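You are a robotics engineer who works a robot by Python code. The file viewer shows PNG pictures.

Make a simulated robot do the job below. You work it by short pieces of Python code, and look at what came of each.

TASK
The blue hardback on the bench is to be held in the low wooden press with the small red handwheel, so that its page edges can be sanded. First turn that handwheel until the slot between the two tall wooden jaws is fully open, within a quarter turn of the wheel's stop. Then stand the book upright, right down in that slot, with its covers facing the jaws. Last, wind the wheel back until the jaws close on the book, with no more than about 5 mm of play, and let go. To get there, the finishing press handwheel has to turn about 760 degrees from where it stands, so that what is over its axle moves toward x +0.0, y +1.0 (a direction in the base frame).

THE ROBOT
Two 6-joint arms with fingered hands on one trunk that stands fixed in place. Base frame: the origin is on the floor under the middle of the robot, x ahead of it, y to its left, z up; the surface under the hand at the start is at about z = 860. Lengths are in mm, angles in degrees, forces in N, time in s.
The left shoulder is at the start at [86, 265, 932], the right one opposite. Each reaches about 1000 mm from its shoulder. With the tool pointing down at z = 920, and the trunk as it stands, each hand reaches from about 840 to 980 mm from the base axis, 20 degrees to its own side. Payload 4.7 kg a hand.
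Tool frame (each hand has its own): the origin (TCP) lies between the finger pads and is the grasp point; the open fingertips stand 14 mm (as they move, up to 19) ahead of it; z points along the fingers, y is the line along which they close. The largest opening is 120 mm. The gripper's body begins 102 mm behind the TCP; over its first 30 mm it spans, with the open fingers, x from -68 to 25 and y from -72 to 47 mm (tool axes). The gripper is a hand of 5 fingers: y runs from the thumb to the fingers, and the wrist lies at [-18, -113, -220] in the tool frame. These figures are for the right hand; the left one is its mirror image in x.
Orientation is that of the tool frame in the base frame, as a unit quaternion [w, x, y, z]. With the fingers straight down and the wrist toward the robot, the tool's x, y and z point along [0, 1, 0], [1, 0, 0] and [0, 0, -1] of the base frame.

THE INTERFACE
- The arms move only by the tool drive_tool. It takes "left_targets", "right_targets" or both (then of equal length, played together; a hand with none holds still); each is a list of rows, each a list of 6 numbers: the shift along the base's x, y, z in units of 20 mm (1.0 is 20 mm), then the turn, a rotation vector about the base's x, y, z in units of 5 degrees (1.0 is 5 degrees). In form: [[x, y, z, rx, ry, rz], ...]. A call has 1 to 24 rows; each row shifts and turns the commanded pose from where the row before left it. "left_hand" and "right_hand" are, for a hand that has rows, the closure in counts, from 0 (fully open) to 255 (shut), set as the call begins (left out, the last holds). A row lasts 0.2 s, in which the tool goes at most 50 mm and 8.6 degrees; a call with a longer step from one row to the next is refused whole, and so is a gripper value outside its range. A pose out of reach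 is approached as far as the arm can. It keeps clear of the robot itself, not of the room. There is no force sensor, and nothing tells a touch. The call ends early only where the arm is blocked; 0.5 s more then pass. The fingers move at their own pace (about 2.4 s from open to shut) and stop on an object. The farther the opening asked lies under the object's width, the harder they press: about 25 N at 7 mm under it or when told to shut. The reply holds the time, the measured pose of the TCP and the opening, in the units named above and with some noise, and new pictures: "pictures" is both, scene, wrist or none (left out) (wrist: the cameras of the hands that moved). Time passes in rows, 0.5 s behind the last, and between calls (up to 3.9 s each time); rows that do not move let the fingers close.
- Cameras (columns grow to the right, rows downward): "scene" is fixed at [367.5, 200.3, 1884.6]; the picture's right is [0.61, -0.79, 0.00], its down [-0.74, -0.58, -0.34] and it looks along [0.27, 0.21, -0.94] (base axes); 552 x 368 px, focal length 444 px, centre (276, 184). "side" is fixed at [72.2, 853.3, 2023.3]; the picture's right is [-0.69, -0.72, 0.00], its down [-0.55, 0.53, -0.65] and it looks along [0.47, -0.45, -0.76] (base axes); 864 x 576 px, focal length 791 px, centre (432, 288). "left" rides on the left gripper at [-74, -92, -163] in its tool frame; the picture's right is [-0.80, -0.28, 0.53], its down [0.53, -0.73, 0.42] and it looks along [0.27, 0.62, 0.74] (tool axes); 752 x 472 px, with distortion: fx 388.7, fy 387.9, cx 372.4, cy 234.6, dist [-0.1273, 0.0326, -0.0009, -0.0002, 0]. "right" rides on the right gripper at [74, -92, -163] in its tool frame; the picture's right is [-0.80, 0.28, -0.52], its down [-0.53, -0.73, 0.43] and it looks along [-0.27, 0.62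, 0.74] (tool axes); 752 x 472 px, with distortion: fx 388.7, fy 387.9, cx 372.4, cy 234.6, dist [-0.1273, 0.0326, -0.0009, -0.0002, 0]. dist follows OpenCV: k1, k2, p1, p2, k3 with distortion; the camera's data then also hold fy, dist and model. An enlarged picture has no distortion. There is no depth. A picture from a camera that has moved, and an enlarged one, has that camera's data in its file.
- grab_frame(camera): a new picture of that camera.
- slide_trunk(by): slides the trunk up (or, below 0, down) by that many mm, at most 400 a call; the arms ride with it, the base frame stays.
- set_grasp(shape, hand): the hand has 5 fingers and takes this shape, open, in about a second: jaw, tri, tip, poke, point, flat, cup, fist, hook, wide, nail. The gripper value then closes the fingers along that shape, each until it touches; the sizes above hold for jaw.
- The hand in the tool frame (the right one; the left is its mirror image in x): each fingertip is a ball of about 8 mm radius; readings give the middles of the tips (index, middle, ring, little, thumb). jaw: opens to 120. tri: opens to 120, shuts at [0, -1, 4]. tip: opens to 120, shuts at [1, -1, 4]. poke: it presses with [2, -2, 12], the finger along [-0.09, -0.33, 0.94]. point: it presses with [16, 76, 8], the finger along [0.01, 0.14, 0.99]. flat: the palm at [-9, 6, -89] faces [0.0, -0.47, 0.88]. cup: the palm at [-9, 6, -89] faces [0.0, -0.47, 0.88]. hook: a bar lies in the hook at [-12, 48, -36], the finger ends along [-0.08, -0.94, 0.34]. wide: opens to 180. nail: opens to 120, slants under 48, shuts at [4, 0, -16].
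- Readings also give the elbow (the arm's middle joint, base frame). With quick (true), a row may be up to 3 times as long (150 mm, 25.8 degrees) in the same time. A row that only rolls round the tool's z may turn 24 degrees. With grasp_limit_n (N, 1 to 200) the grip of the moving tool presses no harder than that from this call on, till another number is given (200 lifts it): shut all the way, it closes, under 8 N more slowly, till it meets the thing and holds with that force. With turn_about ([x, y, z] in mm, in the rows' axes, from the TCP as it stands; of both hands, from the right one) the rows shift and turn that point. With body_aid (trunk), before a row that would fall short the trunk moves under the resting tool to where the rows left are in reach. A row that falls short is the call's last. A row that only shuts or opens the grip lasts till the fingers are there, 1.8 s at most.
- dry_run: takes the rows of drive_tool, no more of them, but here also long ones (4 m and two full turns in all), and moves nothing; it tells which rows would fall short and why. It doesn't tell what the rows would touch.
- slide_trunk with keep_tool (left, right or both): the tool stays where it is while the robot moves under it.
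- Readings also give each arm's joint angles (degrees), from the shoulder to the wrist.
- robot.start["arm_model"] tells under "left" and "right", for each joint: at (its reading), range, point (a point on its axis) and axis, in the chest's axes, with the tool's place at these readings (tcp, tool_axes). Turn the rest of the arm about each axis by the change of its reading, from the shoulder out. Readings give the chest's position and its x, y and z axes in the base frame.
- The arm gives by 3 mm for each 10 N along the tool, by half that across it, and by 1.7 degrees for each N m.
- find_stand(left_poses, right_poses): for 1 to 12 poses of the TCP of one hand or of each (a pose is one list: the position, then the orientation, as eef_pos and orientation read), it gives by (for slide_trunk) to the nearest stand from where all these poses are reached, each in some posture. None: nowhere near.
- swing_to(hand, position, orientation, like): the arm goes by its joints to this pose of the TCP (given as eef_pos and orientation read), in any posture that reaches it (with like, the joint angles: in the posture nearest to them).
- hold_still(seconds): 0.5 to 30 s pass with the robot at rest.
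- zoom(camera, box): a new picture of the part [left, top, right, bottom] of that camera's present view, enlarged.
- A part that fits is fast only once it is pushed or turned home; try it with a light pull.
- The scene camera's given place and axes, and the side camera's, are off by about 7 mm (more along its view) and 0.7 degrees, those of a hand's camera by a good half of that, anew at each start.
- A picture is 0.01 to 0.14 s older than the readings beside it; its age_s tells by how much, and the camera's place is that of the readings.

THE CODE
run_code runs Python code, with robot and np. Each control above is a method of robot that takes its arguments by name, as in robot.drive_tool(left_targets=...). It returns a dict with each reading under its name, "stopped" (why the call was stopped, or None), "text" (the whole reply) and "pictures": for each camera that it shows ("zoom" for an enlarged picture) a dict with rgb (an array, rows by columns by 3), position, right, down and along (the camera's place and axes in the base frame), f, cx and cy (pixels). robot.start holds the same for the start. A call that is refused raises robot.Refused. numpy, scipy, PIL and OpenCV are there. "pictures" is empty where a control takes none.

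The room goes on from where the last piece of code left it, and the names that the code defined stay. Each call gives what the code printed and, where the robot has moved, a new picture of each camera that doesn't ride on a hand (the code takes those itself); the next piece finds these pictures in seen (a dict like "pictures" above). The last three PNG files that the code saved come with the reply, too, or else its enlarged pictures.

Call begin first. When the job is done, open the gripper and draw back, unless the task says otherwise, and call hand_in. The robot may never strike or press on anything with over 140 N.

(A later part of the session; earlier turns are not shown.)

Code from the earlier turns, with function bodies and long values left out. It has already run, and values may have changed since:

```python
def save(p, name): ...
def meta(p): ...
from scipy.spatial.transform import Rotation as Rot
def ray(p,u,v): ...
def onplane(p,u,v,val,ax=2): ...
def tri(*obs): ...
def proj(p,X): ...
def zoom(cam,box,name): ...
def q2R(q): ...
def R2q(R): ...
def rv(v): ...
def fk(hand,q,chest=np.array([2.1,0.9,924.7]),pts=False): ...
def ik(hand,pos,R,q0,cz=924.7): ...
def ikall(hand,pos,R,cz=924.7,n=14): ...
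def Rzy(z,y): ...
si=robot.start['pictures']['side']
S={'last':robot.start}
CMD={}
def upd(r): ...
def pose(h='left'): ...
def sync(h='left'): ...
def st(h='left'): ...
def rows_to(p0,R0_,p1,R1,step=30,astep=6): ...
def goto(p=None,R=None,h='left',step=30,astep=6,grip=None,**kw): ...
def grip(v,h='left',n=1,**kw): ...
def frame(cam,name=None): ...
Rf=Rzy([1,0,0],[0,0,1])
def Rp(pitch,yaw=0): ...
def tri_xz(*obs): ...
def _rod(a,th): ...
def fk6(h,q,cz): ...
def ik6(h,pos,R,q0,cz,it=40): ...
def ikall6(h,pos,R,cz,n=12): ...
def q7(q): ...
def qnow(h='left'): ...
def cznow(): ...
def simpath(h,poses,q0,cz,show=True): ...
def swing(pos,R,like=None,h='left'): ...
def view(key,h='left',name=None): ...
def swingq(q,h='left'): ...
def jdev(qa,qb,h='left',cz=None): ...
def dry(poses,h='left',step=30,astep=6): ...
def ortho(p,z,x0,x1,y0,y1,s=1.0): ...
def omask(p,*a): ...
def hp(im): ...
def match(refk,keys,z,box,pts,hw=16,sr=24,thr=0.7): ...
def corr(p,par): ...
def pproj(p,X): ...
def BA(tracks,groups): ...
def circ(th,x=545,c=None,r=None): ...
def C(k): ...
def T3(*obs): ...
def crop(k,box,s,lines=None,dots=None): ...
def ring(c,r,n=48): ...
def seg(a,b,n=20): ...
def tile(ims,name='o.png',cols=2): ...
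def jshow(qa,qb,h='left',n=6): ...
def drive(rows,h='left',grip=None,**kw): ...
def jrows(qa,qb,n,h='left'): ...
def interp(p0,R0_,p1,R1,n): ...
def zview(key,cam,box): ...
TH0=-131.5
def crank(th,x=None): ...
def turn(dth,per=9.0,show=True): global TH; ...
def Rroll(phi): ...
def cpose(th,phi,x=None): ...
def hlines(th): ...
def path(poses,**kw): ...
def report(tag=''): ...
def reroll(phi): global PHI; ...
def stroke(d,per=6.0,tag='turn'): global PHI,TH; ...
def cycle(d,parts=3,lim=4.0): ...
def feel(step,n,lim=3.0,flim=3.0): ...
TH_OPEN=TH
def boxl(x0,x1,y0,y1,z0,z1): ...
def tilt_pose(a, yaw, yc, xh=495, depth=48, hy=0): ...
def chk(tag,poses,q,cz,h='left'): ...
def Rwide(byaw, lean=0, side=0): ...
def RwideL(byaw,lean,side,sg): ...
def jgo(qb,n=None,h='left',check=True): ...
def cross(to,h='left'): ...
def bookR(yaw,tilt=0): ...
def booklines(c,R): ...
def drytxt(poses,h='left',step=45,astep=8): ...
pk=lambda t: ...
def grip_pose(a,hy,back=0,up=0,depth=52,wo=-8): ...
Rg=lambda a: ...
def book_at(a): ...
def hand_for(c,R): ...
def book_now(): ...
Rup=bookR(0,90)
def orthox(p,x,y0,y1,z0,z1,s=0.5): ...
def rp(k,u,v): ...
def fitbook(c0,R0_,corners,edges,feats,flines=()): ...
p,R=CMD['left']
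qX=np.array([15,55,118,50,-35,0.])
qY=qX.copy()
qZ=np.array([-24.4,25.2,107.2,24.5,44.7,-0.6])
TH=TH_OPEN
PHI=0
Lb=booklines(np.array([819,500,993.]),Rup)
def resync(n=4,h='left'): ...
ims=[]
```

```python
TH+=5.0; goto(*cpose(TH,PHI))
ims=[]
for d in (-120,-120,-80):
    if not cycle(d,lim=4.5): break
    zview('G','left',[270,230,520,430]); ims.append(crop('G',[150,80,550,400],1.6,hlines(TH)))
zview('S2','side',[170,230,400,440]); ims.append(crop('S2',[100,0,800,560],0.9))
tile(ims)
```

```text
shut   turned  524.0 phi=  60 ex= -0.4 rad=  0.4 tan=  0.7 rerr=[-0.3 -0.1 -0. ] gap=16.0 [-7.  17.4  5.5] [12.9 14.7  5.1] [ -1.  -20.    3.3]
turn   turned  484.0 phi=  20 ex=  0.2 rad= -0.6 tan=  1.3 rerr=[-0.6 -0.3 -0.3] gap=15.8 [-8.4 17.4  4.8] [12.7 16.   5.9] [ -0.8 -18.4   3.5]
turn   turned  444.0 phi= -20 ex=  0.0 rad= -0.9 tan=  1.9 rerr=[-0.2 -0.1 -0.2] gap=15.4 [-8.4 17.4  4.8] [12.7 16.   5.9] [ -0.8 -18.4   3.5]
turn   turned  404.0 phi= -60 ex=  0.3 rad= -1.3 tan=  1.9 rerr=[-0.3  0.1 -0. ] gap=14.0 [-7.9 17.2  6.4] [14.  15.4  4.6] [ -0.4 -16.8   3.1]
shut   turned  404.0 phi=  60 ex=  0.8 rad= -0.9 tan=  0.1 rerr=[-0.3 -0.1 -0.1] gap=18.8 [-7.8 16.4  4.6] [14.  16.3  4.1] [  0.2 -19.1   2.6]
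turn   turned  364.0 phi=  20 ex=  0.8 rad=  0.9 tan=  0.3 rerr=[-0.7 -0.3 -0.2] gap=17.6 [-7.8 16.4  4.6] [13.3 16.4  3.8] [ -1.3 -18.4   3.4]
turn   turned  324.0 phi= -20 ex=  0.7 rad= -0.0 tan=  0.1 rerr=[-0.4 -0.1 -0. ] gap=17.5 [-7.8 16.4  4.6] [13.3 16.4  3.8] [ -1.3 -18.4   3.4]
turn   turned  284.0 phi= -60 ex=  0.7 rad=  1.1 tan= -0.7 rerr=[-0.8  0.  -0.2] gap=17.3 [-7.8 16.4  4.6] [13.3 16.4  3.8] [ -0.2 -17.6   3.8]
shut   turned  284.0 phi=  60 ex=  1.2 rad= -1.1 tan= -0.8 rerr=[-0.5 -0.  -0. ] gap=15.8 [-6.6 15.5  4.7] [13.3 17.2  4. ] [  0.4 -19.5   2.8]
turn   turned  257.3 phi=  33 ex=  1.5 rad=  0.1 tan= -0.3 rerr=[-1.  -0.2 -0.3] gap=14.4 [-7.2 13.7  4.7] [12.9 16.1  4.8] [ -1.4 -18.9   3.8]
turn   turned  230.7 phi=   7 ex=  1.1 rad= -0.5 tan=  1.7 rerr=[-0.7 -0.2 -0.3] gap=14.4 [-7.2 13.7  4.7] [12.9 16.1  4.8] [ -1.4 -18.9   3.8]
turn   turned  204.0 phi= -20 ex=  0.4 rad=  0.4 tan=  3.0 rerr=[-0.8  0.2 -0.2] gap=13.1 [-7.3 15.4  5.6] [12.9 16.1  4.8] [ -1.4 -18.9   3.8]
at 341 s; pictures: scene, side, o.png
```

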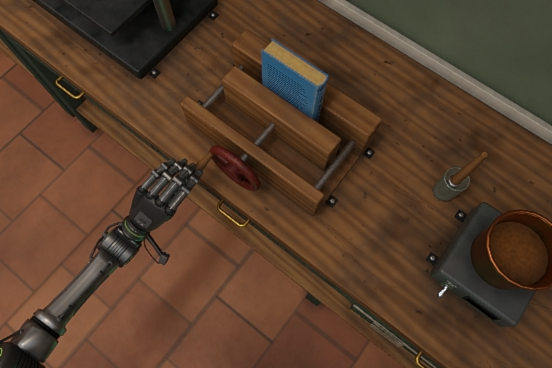

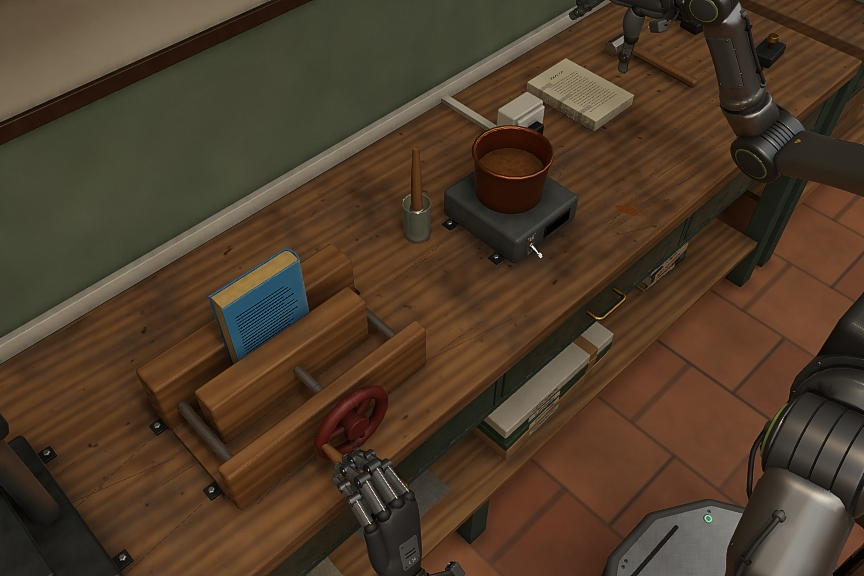

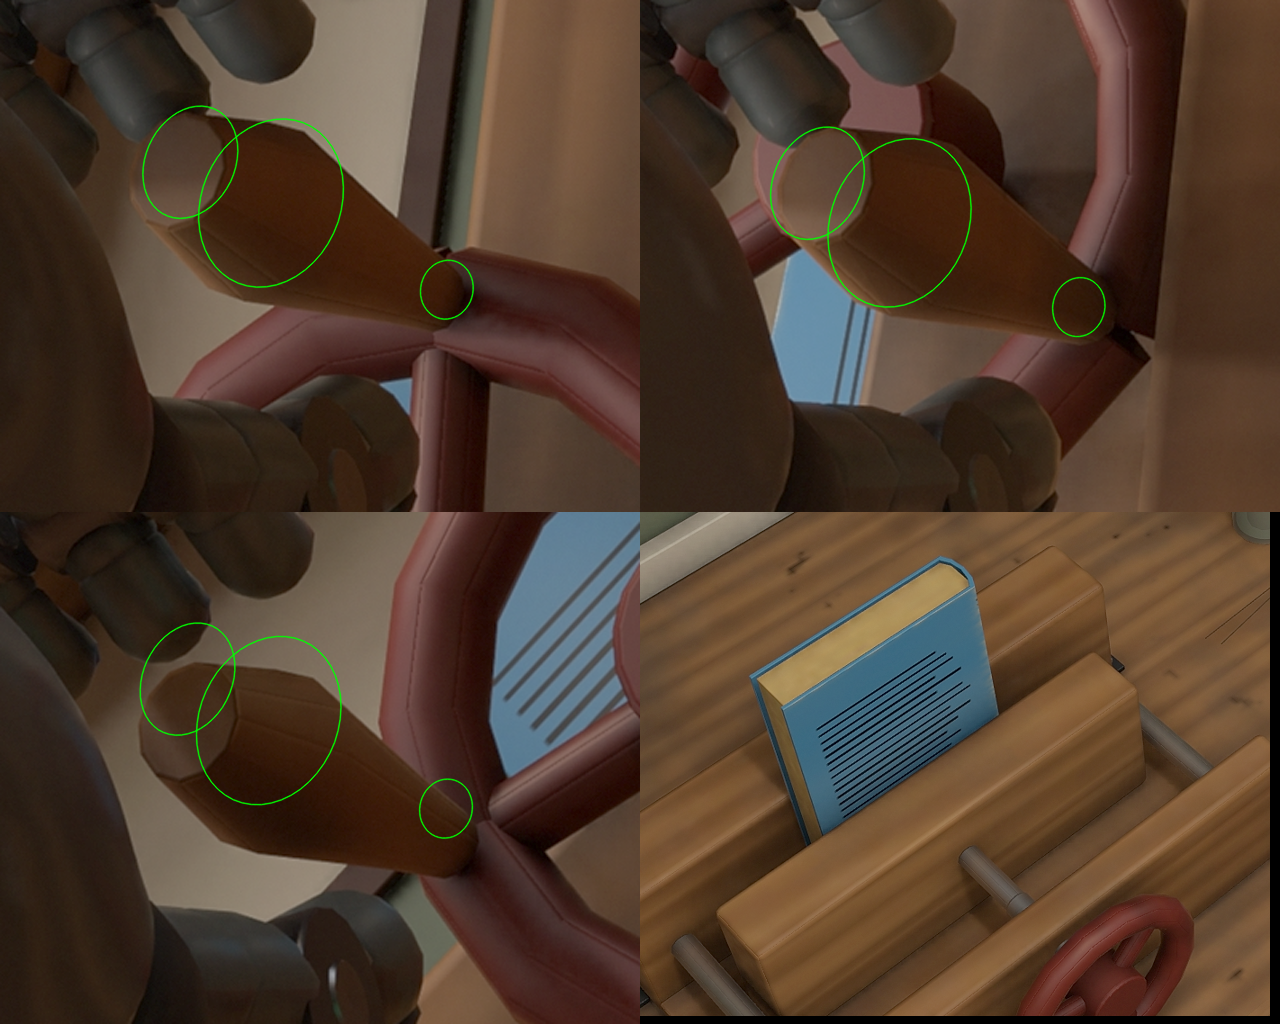

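```python
TH+=5.0; goto(*cpose(TH,PHI))
reroll(60); grip(255,n=2,grasp_limit_n=15); report('shut')
stroke(-20,per=4); 
hit=feel(-8,6,lim=4.5,flim=3.5)
if not hit: hit=feel(-5,10,lim=4.5,flim=3.5)
zview('G','left',[270,230,520,430]); zview('S2','side',[170,230,400,440])
tile([crop('G',[150,80,550,400],1.6,hlines(TH)),crop('S2',[100,0,800,560],0.9)])
```

```text
shut   turned  209.0 phi=  60 ex=  0.9 rad=  1.3 tan=  0.1 rerr=[-0.6 -0.2  0. ] gap=15.4 [-8.4 18.5  4.8] [13.6 14.8  5. ] [ -0.5 -18.3   3.2]
turn   turned  189.0 phi=  40 ex=  1.3 rad=  0.8 tan=  1.4 rerr=[-0.7 -0.2  0.1] gap=14.8 [-8.4 18.5  4.8] [14.3 14.8  4.9] [ -0.5 -18.3   3.2]
feel   turned  181.0 phi=  32 ex=  0.5 rad=  2.5 tan=  2.0 rerr=[-0.6 -0.1  0. ] gap=14.3 [-8.4 18.5  4.8] [14.3 14.8  4.9] [ -0.5 -18.3   3.2]
feel   turned  173.0 phi=  24 ex=  1.6 rad=  2.2 tan=  2.3 rerr=[-0.8 -0.3  0. ] gap=13.8 [-7.8 18.2  6.3] [14.3 14.8  4.9] [ -0.5 -18.3   3.2]
feel   turned  165.0 phi=  16 ex=  1.2 rad=  2.2 tan=  1.6 rerr=[-0.8 -0.1 -0.1] gap=13.8 [-7.8 18.2  6.3] [14.3 14.8  4.9] [ -0.5 -18.3   3.2]
feel   turned  157.0 phi=   8 ex=  1.6 rad=  1.9 tan=  4.7 rerr=[-0.8 -0.2 -0.3] gap=13.8 [-7.8 18.2  6.3] [14.3 14.8  4.9] [ -0.5 -18.3   3.2]
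resistance
at 353 s; pictures: scene, side, o.png
```

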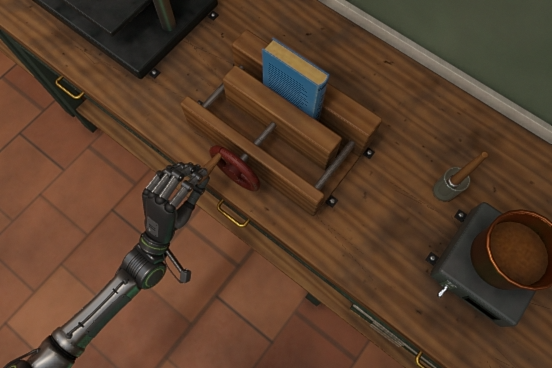

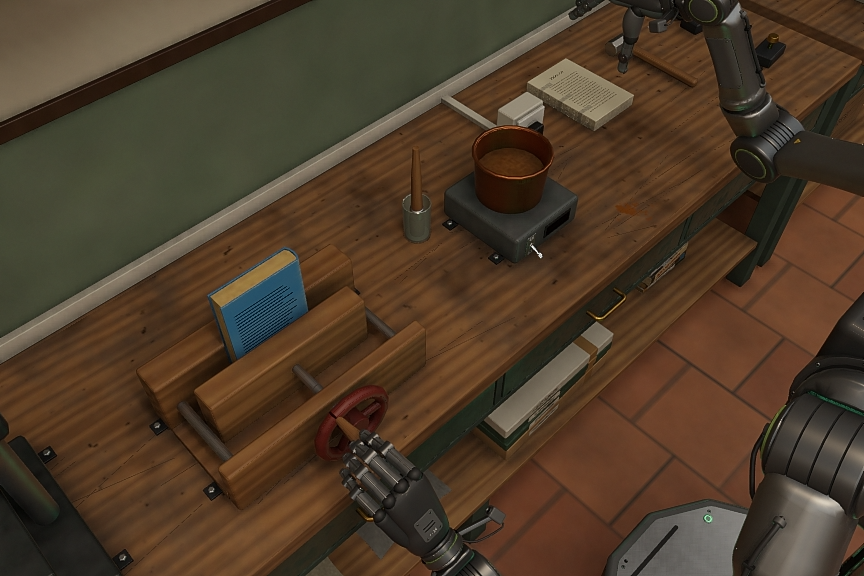

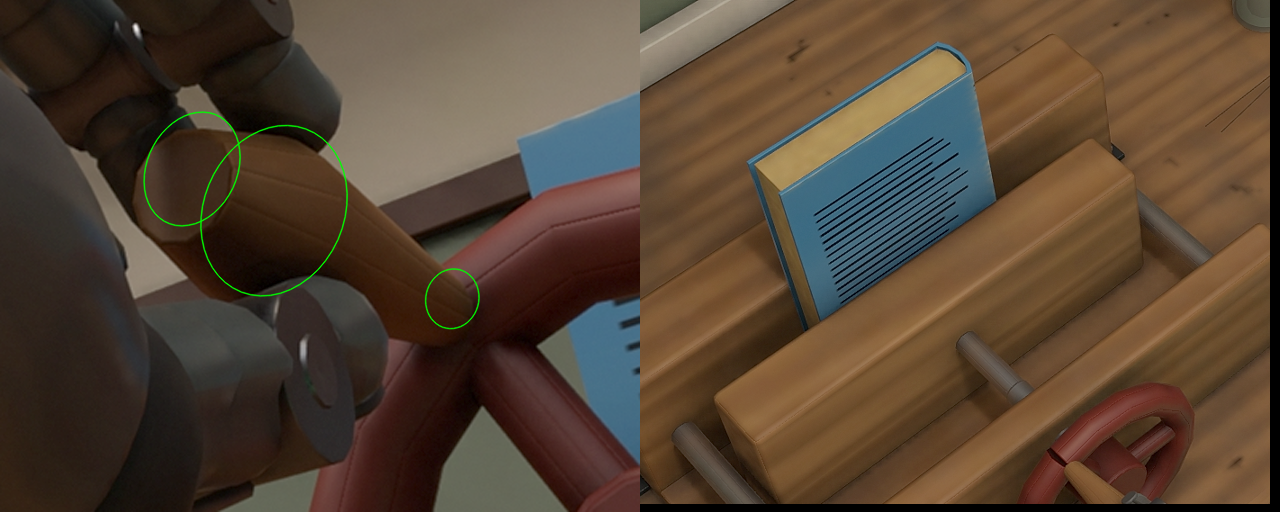

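```python
for i in range(5):
    t,r_=stroke(-2.5,per=1.5,tag='feel')
    if t>7.5: break
```

```text
feel   turned  154.5 phi=   6 ex=  0.7 rad=  0.9 tan=  5.1 rerr=[-0.7  0.  -0.2] gap=13.7 [-7.1 17.9  6.4] [14.3 14.8  4.9] [  0.1 -18.6   3.1]
feel   turned  152.0 phi=   3 ex=  1.8 rad=  1.0 tan=  4.4 rerr=[-0.6 -0.1 -0.1] gap=15.2 [-7.1 12.8  3.2] [13.2 17.3  5.7] [  1.1 -18.2   3.1]
feel   turned  149.5 phi=   0 ex=  0.2 rad=  0.8 tan= -0.3 rerr=[-0.5 -0.1 -0.2] gap=13.4 [-7.6  7.3  2.4] [13.5 15.2  5.7] [-5.4 -9.   0.9]
feel   turned  147.0 phi=  -2 ex=  0.6 rad=  3.2 tan=  1.0 rerr=[-0.8 -0.4 -0.3] gap=5.7 [-6.1  8.4  3.9] [12.2  9.9  3.9] [-2.8 -4.1  0.7]
feel   turned  144.5 phi=  -4 ex=  0.8 rad=  3.4 tan=  1.8 rerr=[-0.7 -0.6 -0.4] gap=2.4 [-6.1  8.4  3.9] [13.6  6.7  4.6] [-2.8 -4.1  0.7]
at 358 s; pictures: scene, side
```

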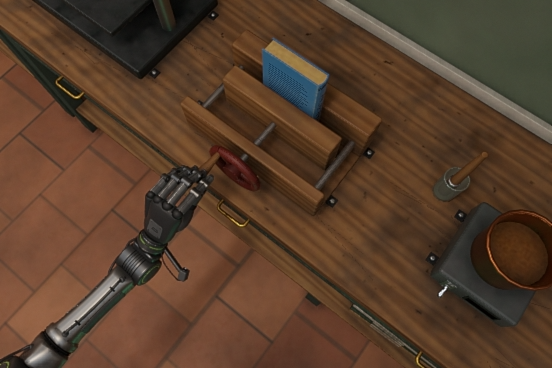

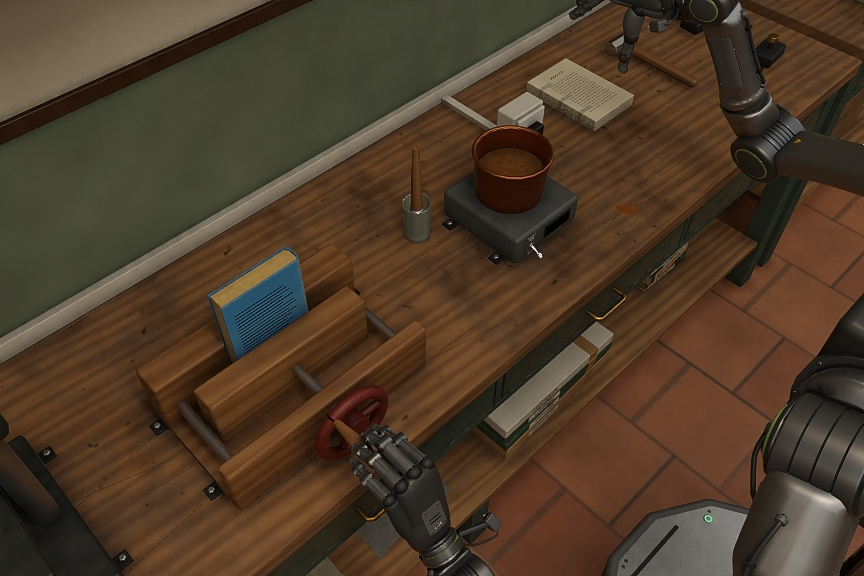

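```python
zview('G','left',[270,230,520,430])
p,R=CMD['left']; goto(p+[-65,0,0],R,step=8); grip(160); st()
zview('G2','left',[270,230,560,450]); zview('S3','side',[195,300,285,400]); zview('C3','scene',[280,75,370,150])
tile([crop('G',[0,0,752,472],1,hlines(TH0+163)),crop('G2',[0,0,752,472],1,hlines(TH0+163)),crop('S3',[0,0,864,576],.87),crop('C3',[0,0,552,368],1.36)])
```

```text
t=361.8 left p=[ 474.2  512.2 1003.8] z=[1.0, -0.003, -0.003] y=[0.003, -0.071, 0.997] gap=42.5 q=[-24.   41.8 107.9  41.5  46.4  -7. ] chest=1269.2 err=[0.7 1.3 0.3] rerr=[-0.4  0.2 -0.2]
at 362 s; pictures: scene, side, o.png
```

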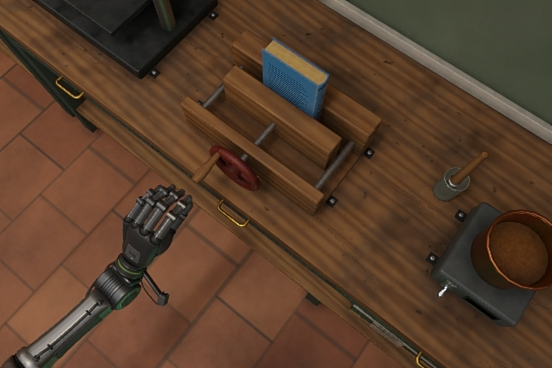

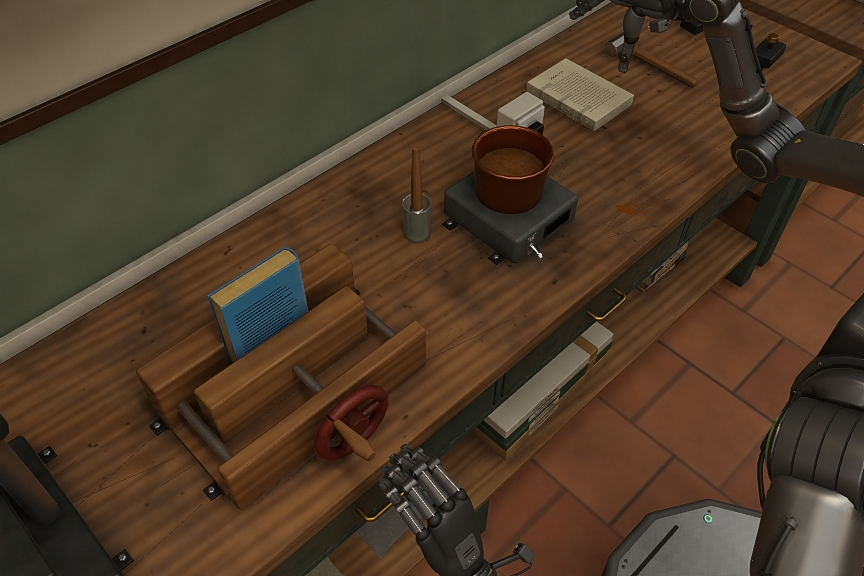

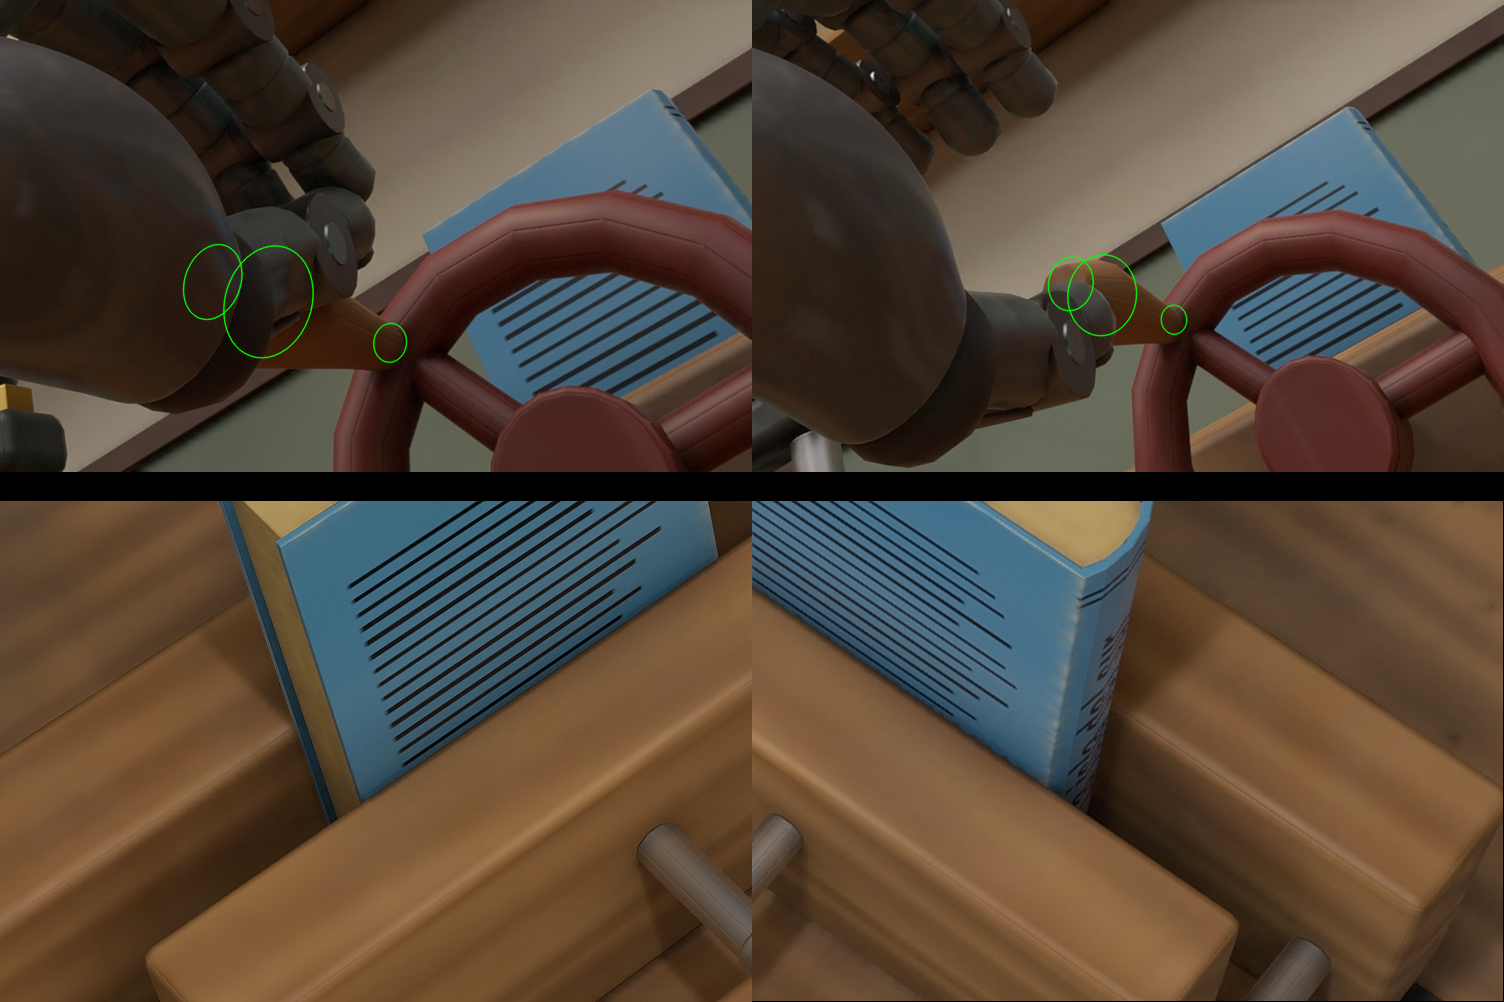

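```python
resync(2)
TH=TH0+164.5; PHI=-50
goto(*cpose(TH,PHI,474),step=15,astep=6); goto(*cpose(TH,PHI),step=8); report('open')
zview('G','left',[270,230,520,430])
grip(255,n=2,grasp_limit_n=25); t0_,_=report('shut')
zview('G1','left',[270,230,520,430])
base=np.array(S['last']['left_fingertips'])[[0,1,4]]
for i in range(6):
    t,r_=stroke(-2,per=1,tag='feel'); d=np.array(S['last']['left_fingertips'])[[0,1,4]]-base
    if t-t0_>5 or np.abs(d).max()>4: break
zview('G2','left',[270,230,520,430])
tile([crop(k,[150,80,550,400],1.3,hlines(TH0+164.5)) for k in ('G','G1','G2')],cols=3)
```

```text
resync [0. 0. 0.]
open   turned  164.5 phi= -50 ex=  1.2 rad=  0.3 tan=  1.2 rerr=[-0.3 -0.  -0.1] gap=42.5 [-6.4 30.3  5.1] [12.7 29.7  5.2] [  0.7 -32.7   4. ]
shut   turned  164.5 phi= -50 ex=  2.5 rad=  0.6 tan=  1.4 rerr=[-0.3 -0.1  0.1] gap=17.1 [-6.2 16.8  4.3] [13.2 18.3  4.7] [ -0.7 -17.1   3.1]
feel   turned  162.5 phi= -52 ex=  1.0 rad=  0.0 tan=  1.4 rerr=[-0.5 -0.3 -0.1] gap=16.5 [-6.2 16.8  4.3] [12.9 17.1  4.4] [ -0.8 -16.7   3. ]
feel   turned  160.5 phi= -54 ex=  2.1 rad= -0.5 tan=  1.5 rerr=[-0.4 -0.1 -0.3] gap=15.6 [-8.4 17.1  5.6] [13.2 17.9  5. ] [ -0.8 -16.7   3. ]
feel   turned  158.5 phi= -56 ex=  0.3 rad=  0.6 tan=  3.1 rerr=[-0.5 -0.1 -0.1] gap=15.2 [-8.4 17.1  5.6] [12.7 17.2  4.4] [ -0.8 -16.7   3. ]
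feel   turned  156.5 phi= -58 ex=  0.6 rad=  0.7 tan=  3.4 rerr=[-0.7  0.1 -0. ] gap=14.8 [-7.3 16.1  5.1] [12.7 17.2  4.4] [ -0.8 -16.7   3. ]
feel   turned  154.5 phi= -60 ex=  0.6 rad=  0.8 tan=  4.9 rerr=[-0.5  0.2 -0.2] gap=14.6 [-6.8 15.8  3.6] [13.  16.3  5.2] [ -1.4 -17.9   3.6]
feel   turned  152.5 phi= -62 ex=  2.4 rad= -1.0 tan=  6.3 rerr=[-0.5  0.4  0.1] gap=14.5 [-7.8 15.4  4.5] [13.  16.3  5.2] [ -1.2 -17.8   3.9]
at 374 s; pictures: scene, side, o.png
```

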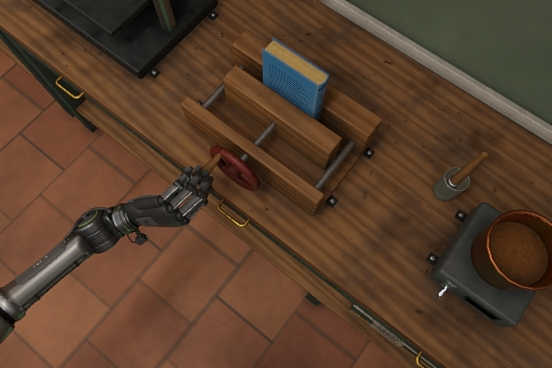

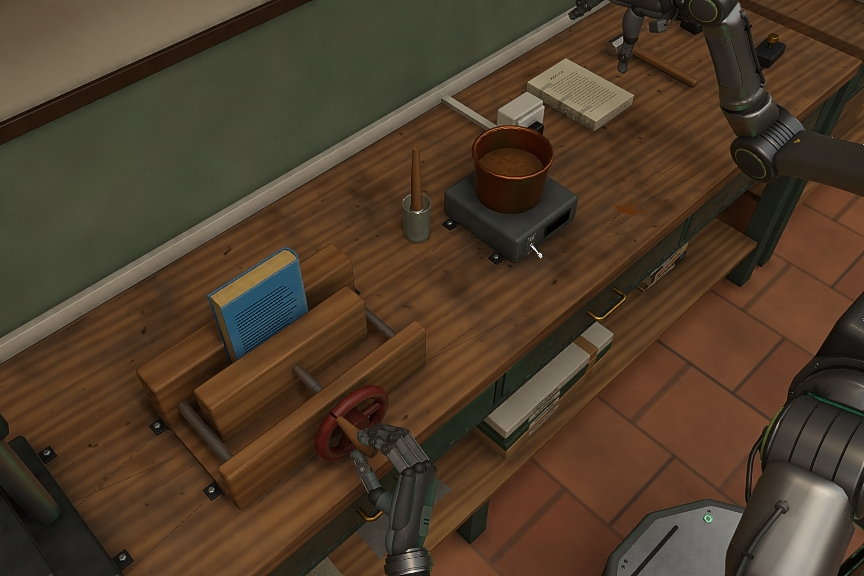

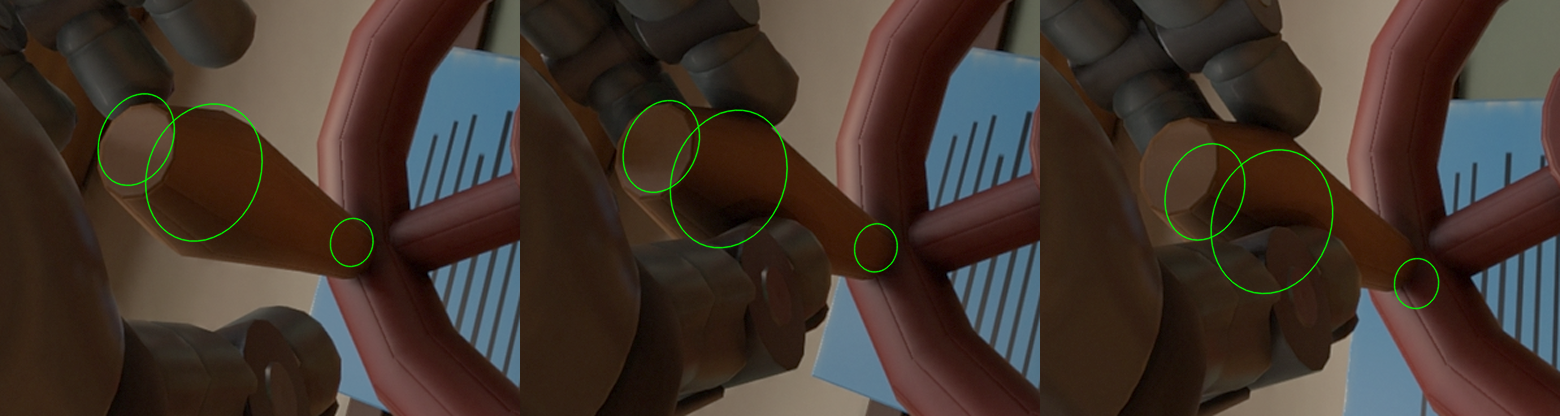

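```python
stroke(5.5,per=1.5,tag='ease')
grip(160,n=2); report('open')
goto(*cpose(TH,PHI,465),step=10); goto(cpose(TH,0,455)[0],Rf,step=15); st()
zview('G','left',[270,230,600,460]); robot.hold_still(seconds=4); zview('G2','left',[270,230,600,460])
zview('S4','side',[170,230,400,440]); zview('C4','scene',[200,20,400,190])
Lb=booklines(np.array([820,500,993.]),Rup)
tile([crop('G',[0,0,752,472],1,hlines(TH0+160)),crop('G2',[0,0,752,472],1,hlines(TH0+160)),crop('S4',[0,0,864,576],.87,Lb),crop('C4',[0,0,552,368],1.36,Lb)])
```

```text
ease   turned  158.0 phi= -56 ex=  0.2 rad= -0.0 tan=  1.8 rerr=[-0.2 -0.1 -0.5] gap=14.4 [-7.2 14.8  4.4] [13.1 16.9  5.1] [  0.2 -18.2   2.9]
open   turned  158.0 phi= -56 ex=  1.1 rad=  1.0 tan=  1.3 rerr=[-0.2 -0.2 -0.6] gap=44.1 [-7.6 31.6  4.1] [14.3 31.1  5.5] [  0.1 -31.7   4.2]
t=381.4 left p=[455.9 524.  999.1] z=[1.0, 0.006, 0.006] y=[-0.006, -0.0, 1.0] gap=44.1 q=[-26.2  41.6 107.7  44.   49.3  -5.5] chest=1268.8 err=[ 0.9 -0.4  0.2] rerr=[ 0.  -0.3  0.3]
at 385 s; pictures: scene, side, o.png
```

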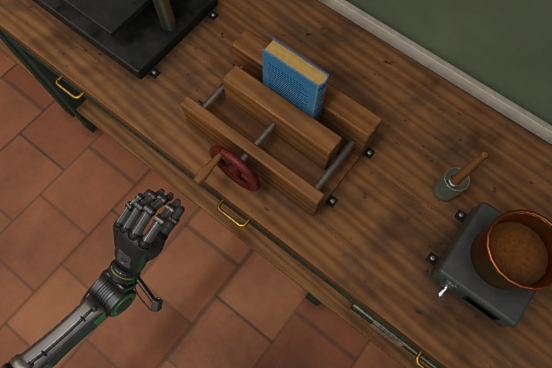

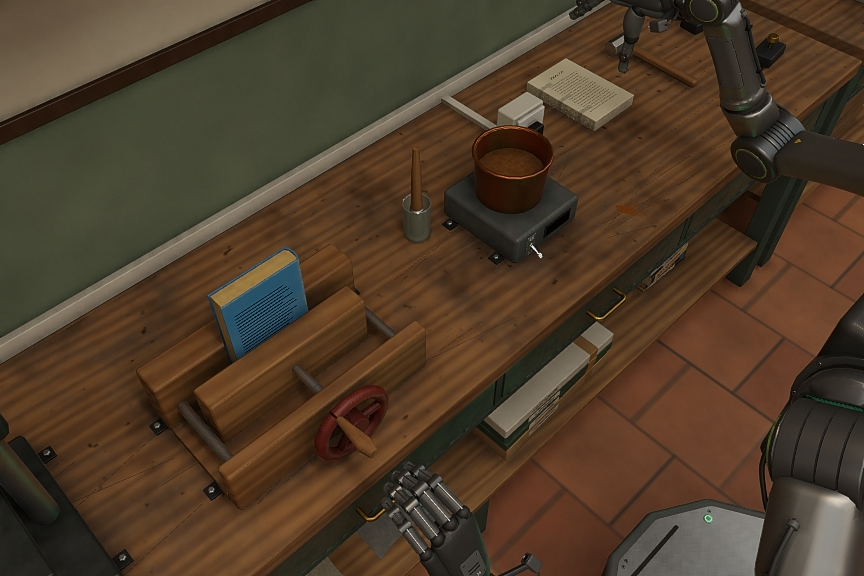

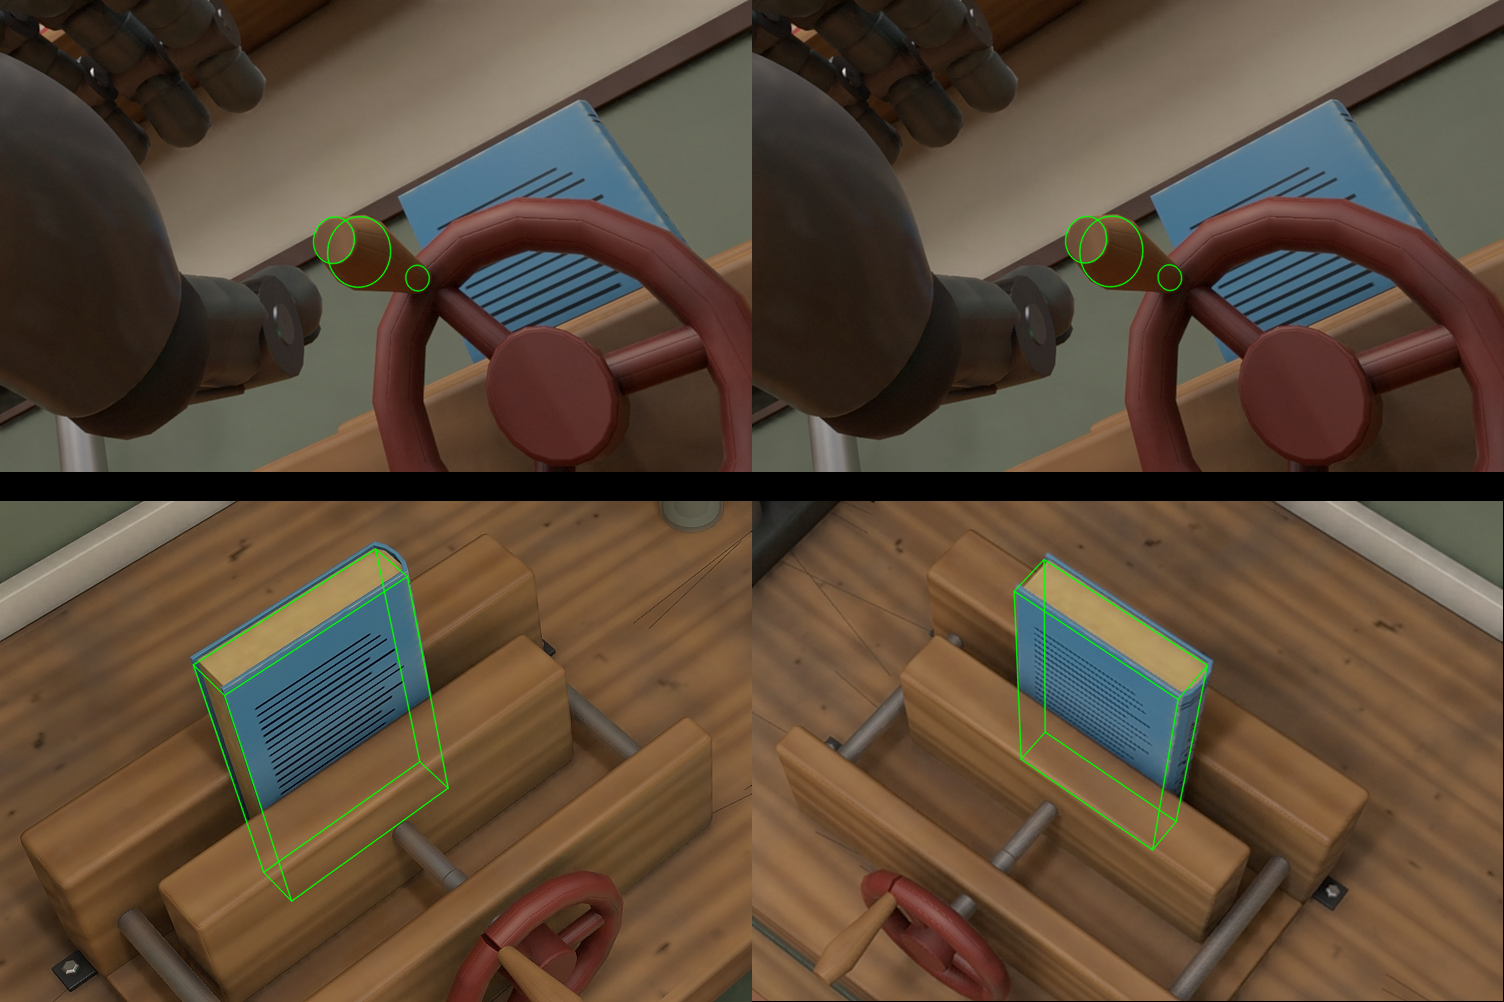

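```python
goto([410,500,1020],Rf,step=15); grip(0,n=2,grasp_limit_n=200); st()
print('book top corners',T3(('S4',225/.87,(689-501)/.87),('C4',(1016-752)/1.36,(589-501)/1.36)),T3(('S4',192/.87,(657-501)/.87),('C4',(1047-752)/1.36,(554-501)/1.36)),T3(('S4',408/.87,(571-501)/.87),('C4',(1179-752)/1.36,(696-501)/1.36)),T3(('S4',376/.87,(543-501)/.87),('C4',(1212-752)/1.36,(661-501)/1.36)))
print('screw at jaw',onplane(C('S4'),403/.87,(829-501)/.87,945,2))
a=np.asarray(si['rgb']).astype(int); b=np.asarray(robot.grab_frame(camera='side')['pictures']['side']['rgb']).astype(int)
d=np.clip(np.abs(a-b)*4,0,255).astype(np.uint8)
tile([b.astype(np.uint8),d])
```

```text
t=388.6 left p=[ 409.4  499.4 1022.2] z=[1.0, -0.004, 0.004] y=[-0.004, 0.0, 1.0] gap=114.2 q=[-33.1  42.4 116.2  46.4  49.6  -9.9] chest=1268.8 err=[-0.6 -0.6  2.2] rerr=[-0.  -0.2 -0.2]
book top corners (array([ 803.1,  569.2, 1115. ]), [0.3, 0.3]) (array([ 838.7,  569.7, 1115.8]), [0.1, 0.1]) (array([ 802.1,  428.4, 1116.2]), [0.1, 0.1]) (array([ 838.9,  427.2, 1114.2]), [0.6, 0.6])
screw at jaw [752.9 498.7 945. ]
at 389 s; pictures: scene, side, o.png
```

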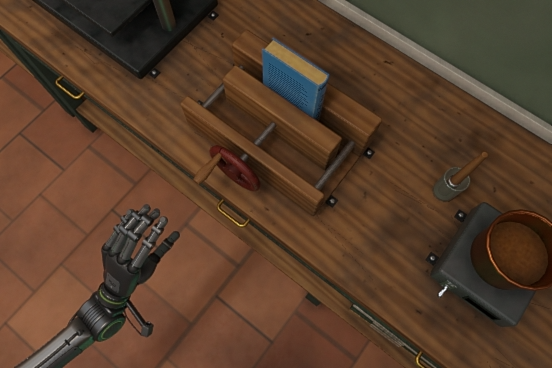

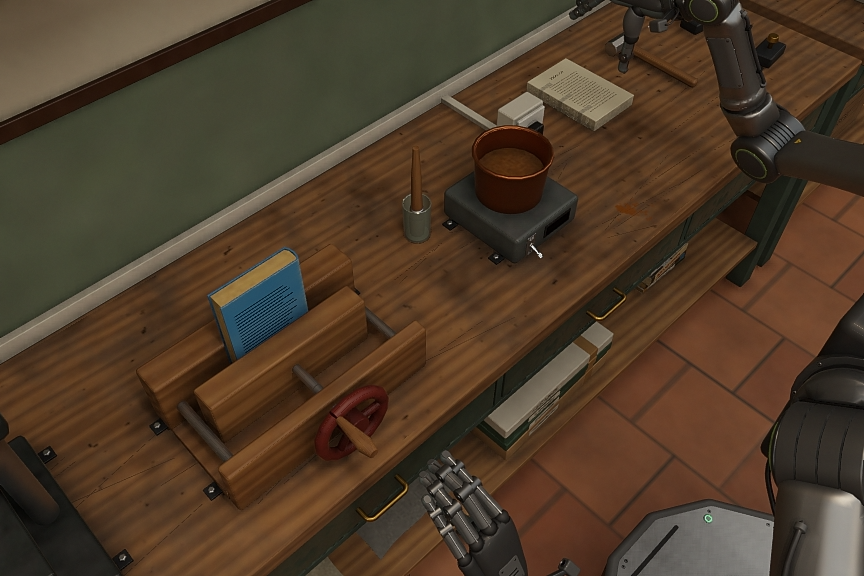

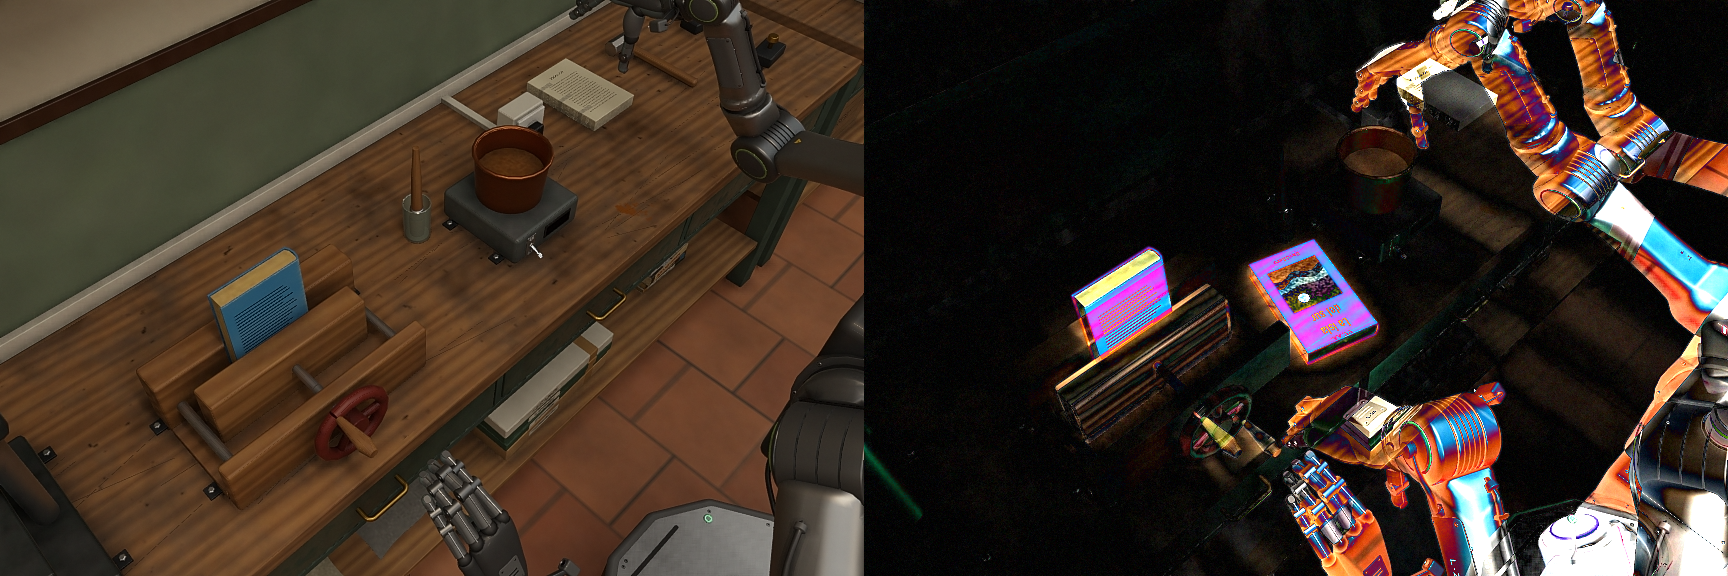

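Request:
hand_in()

```text
Handed in.
```

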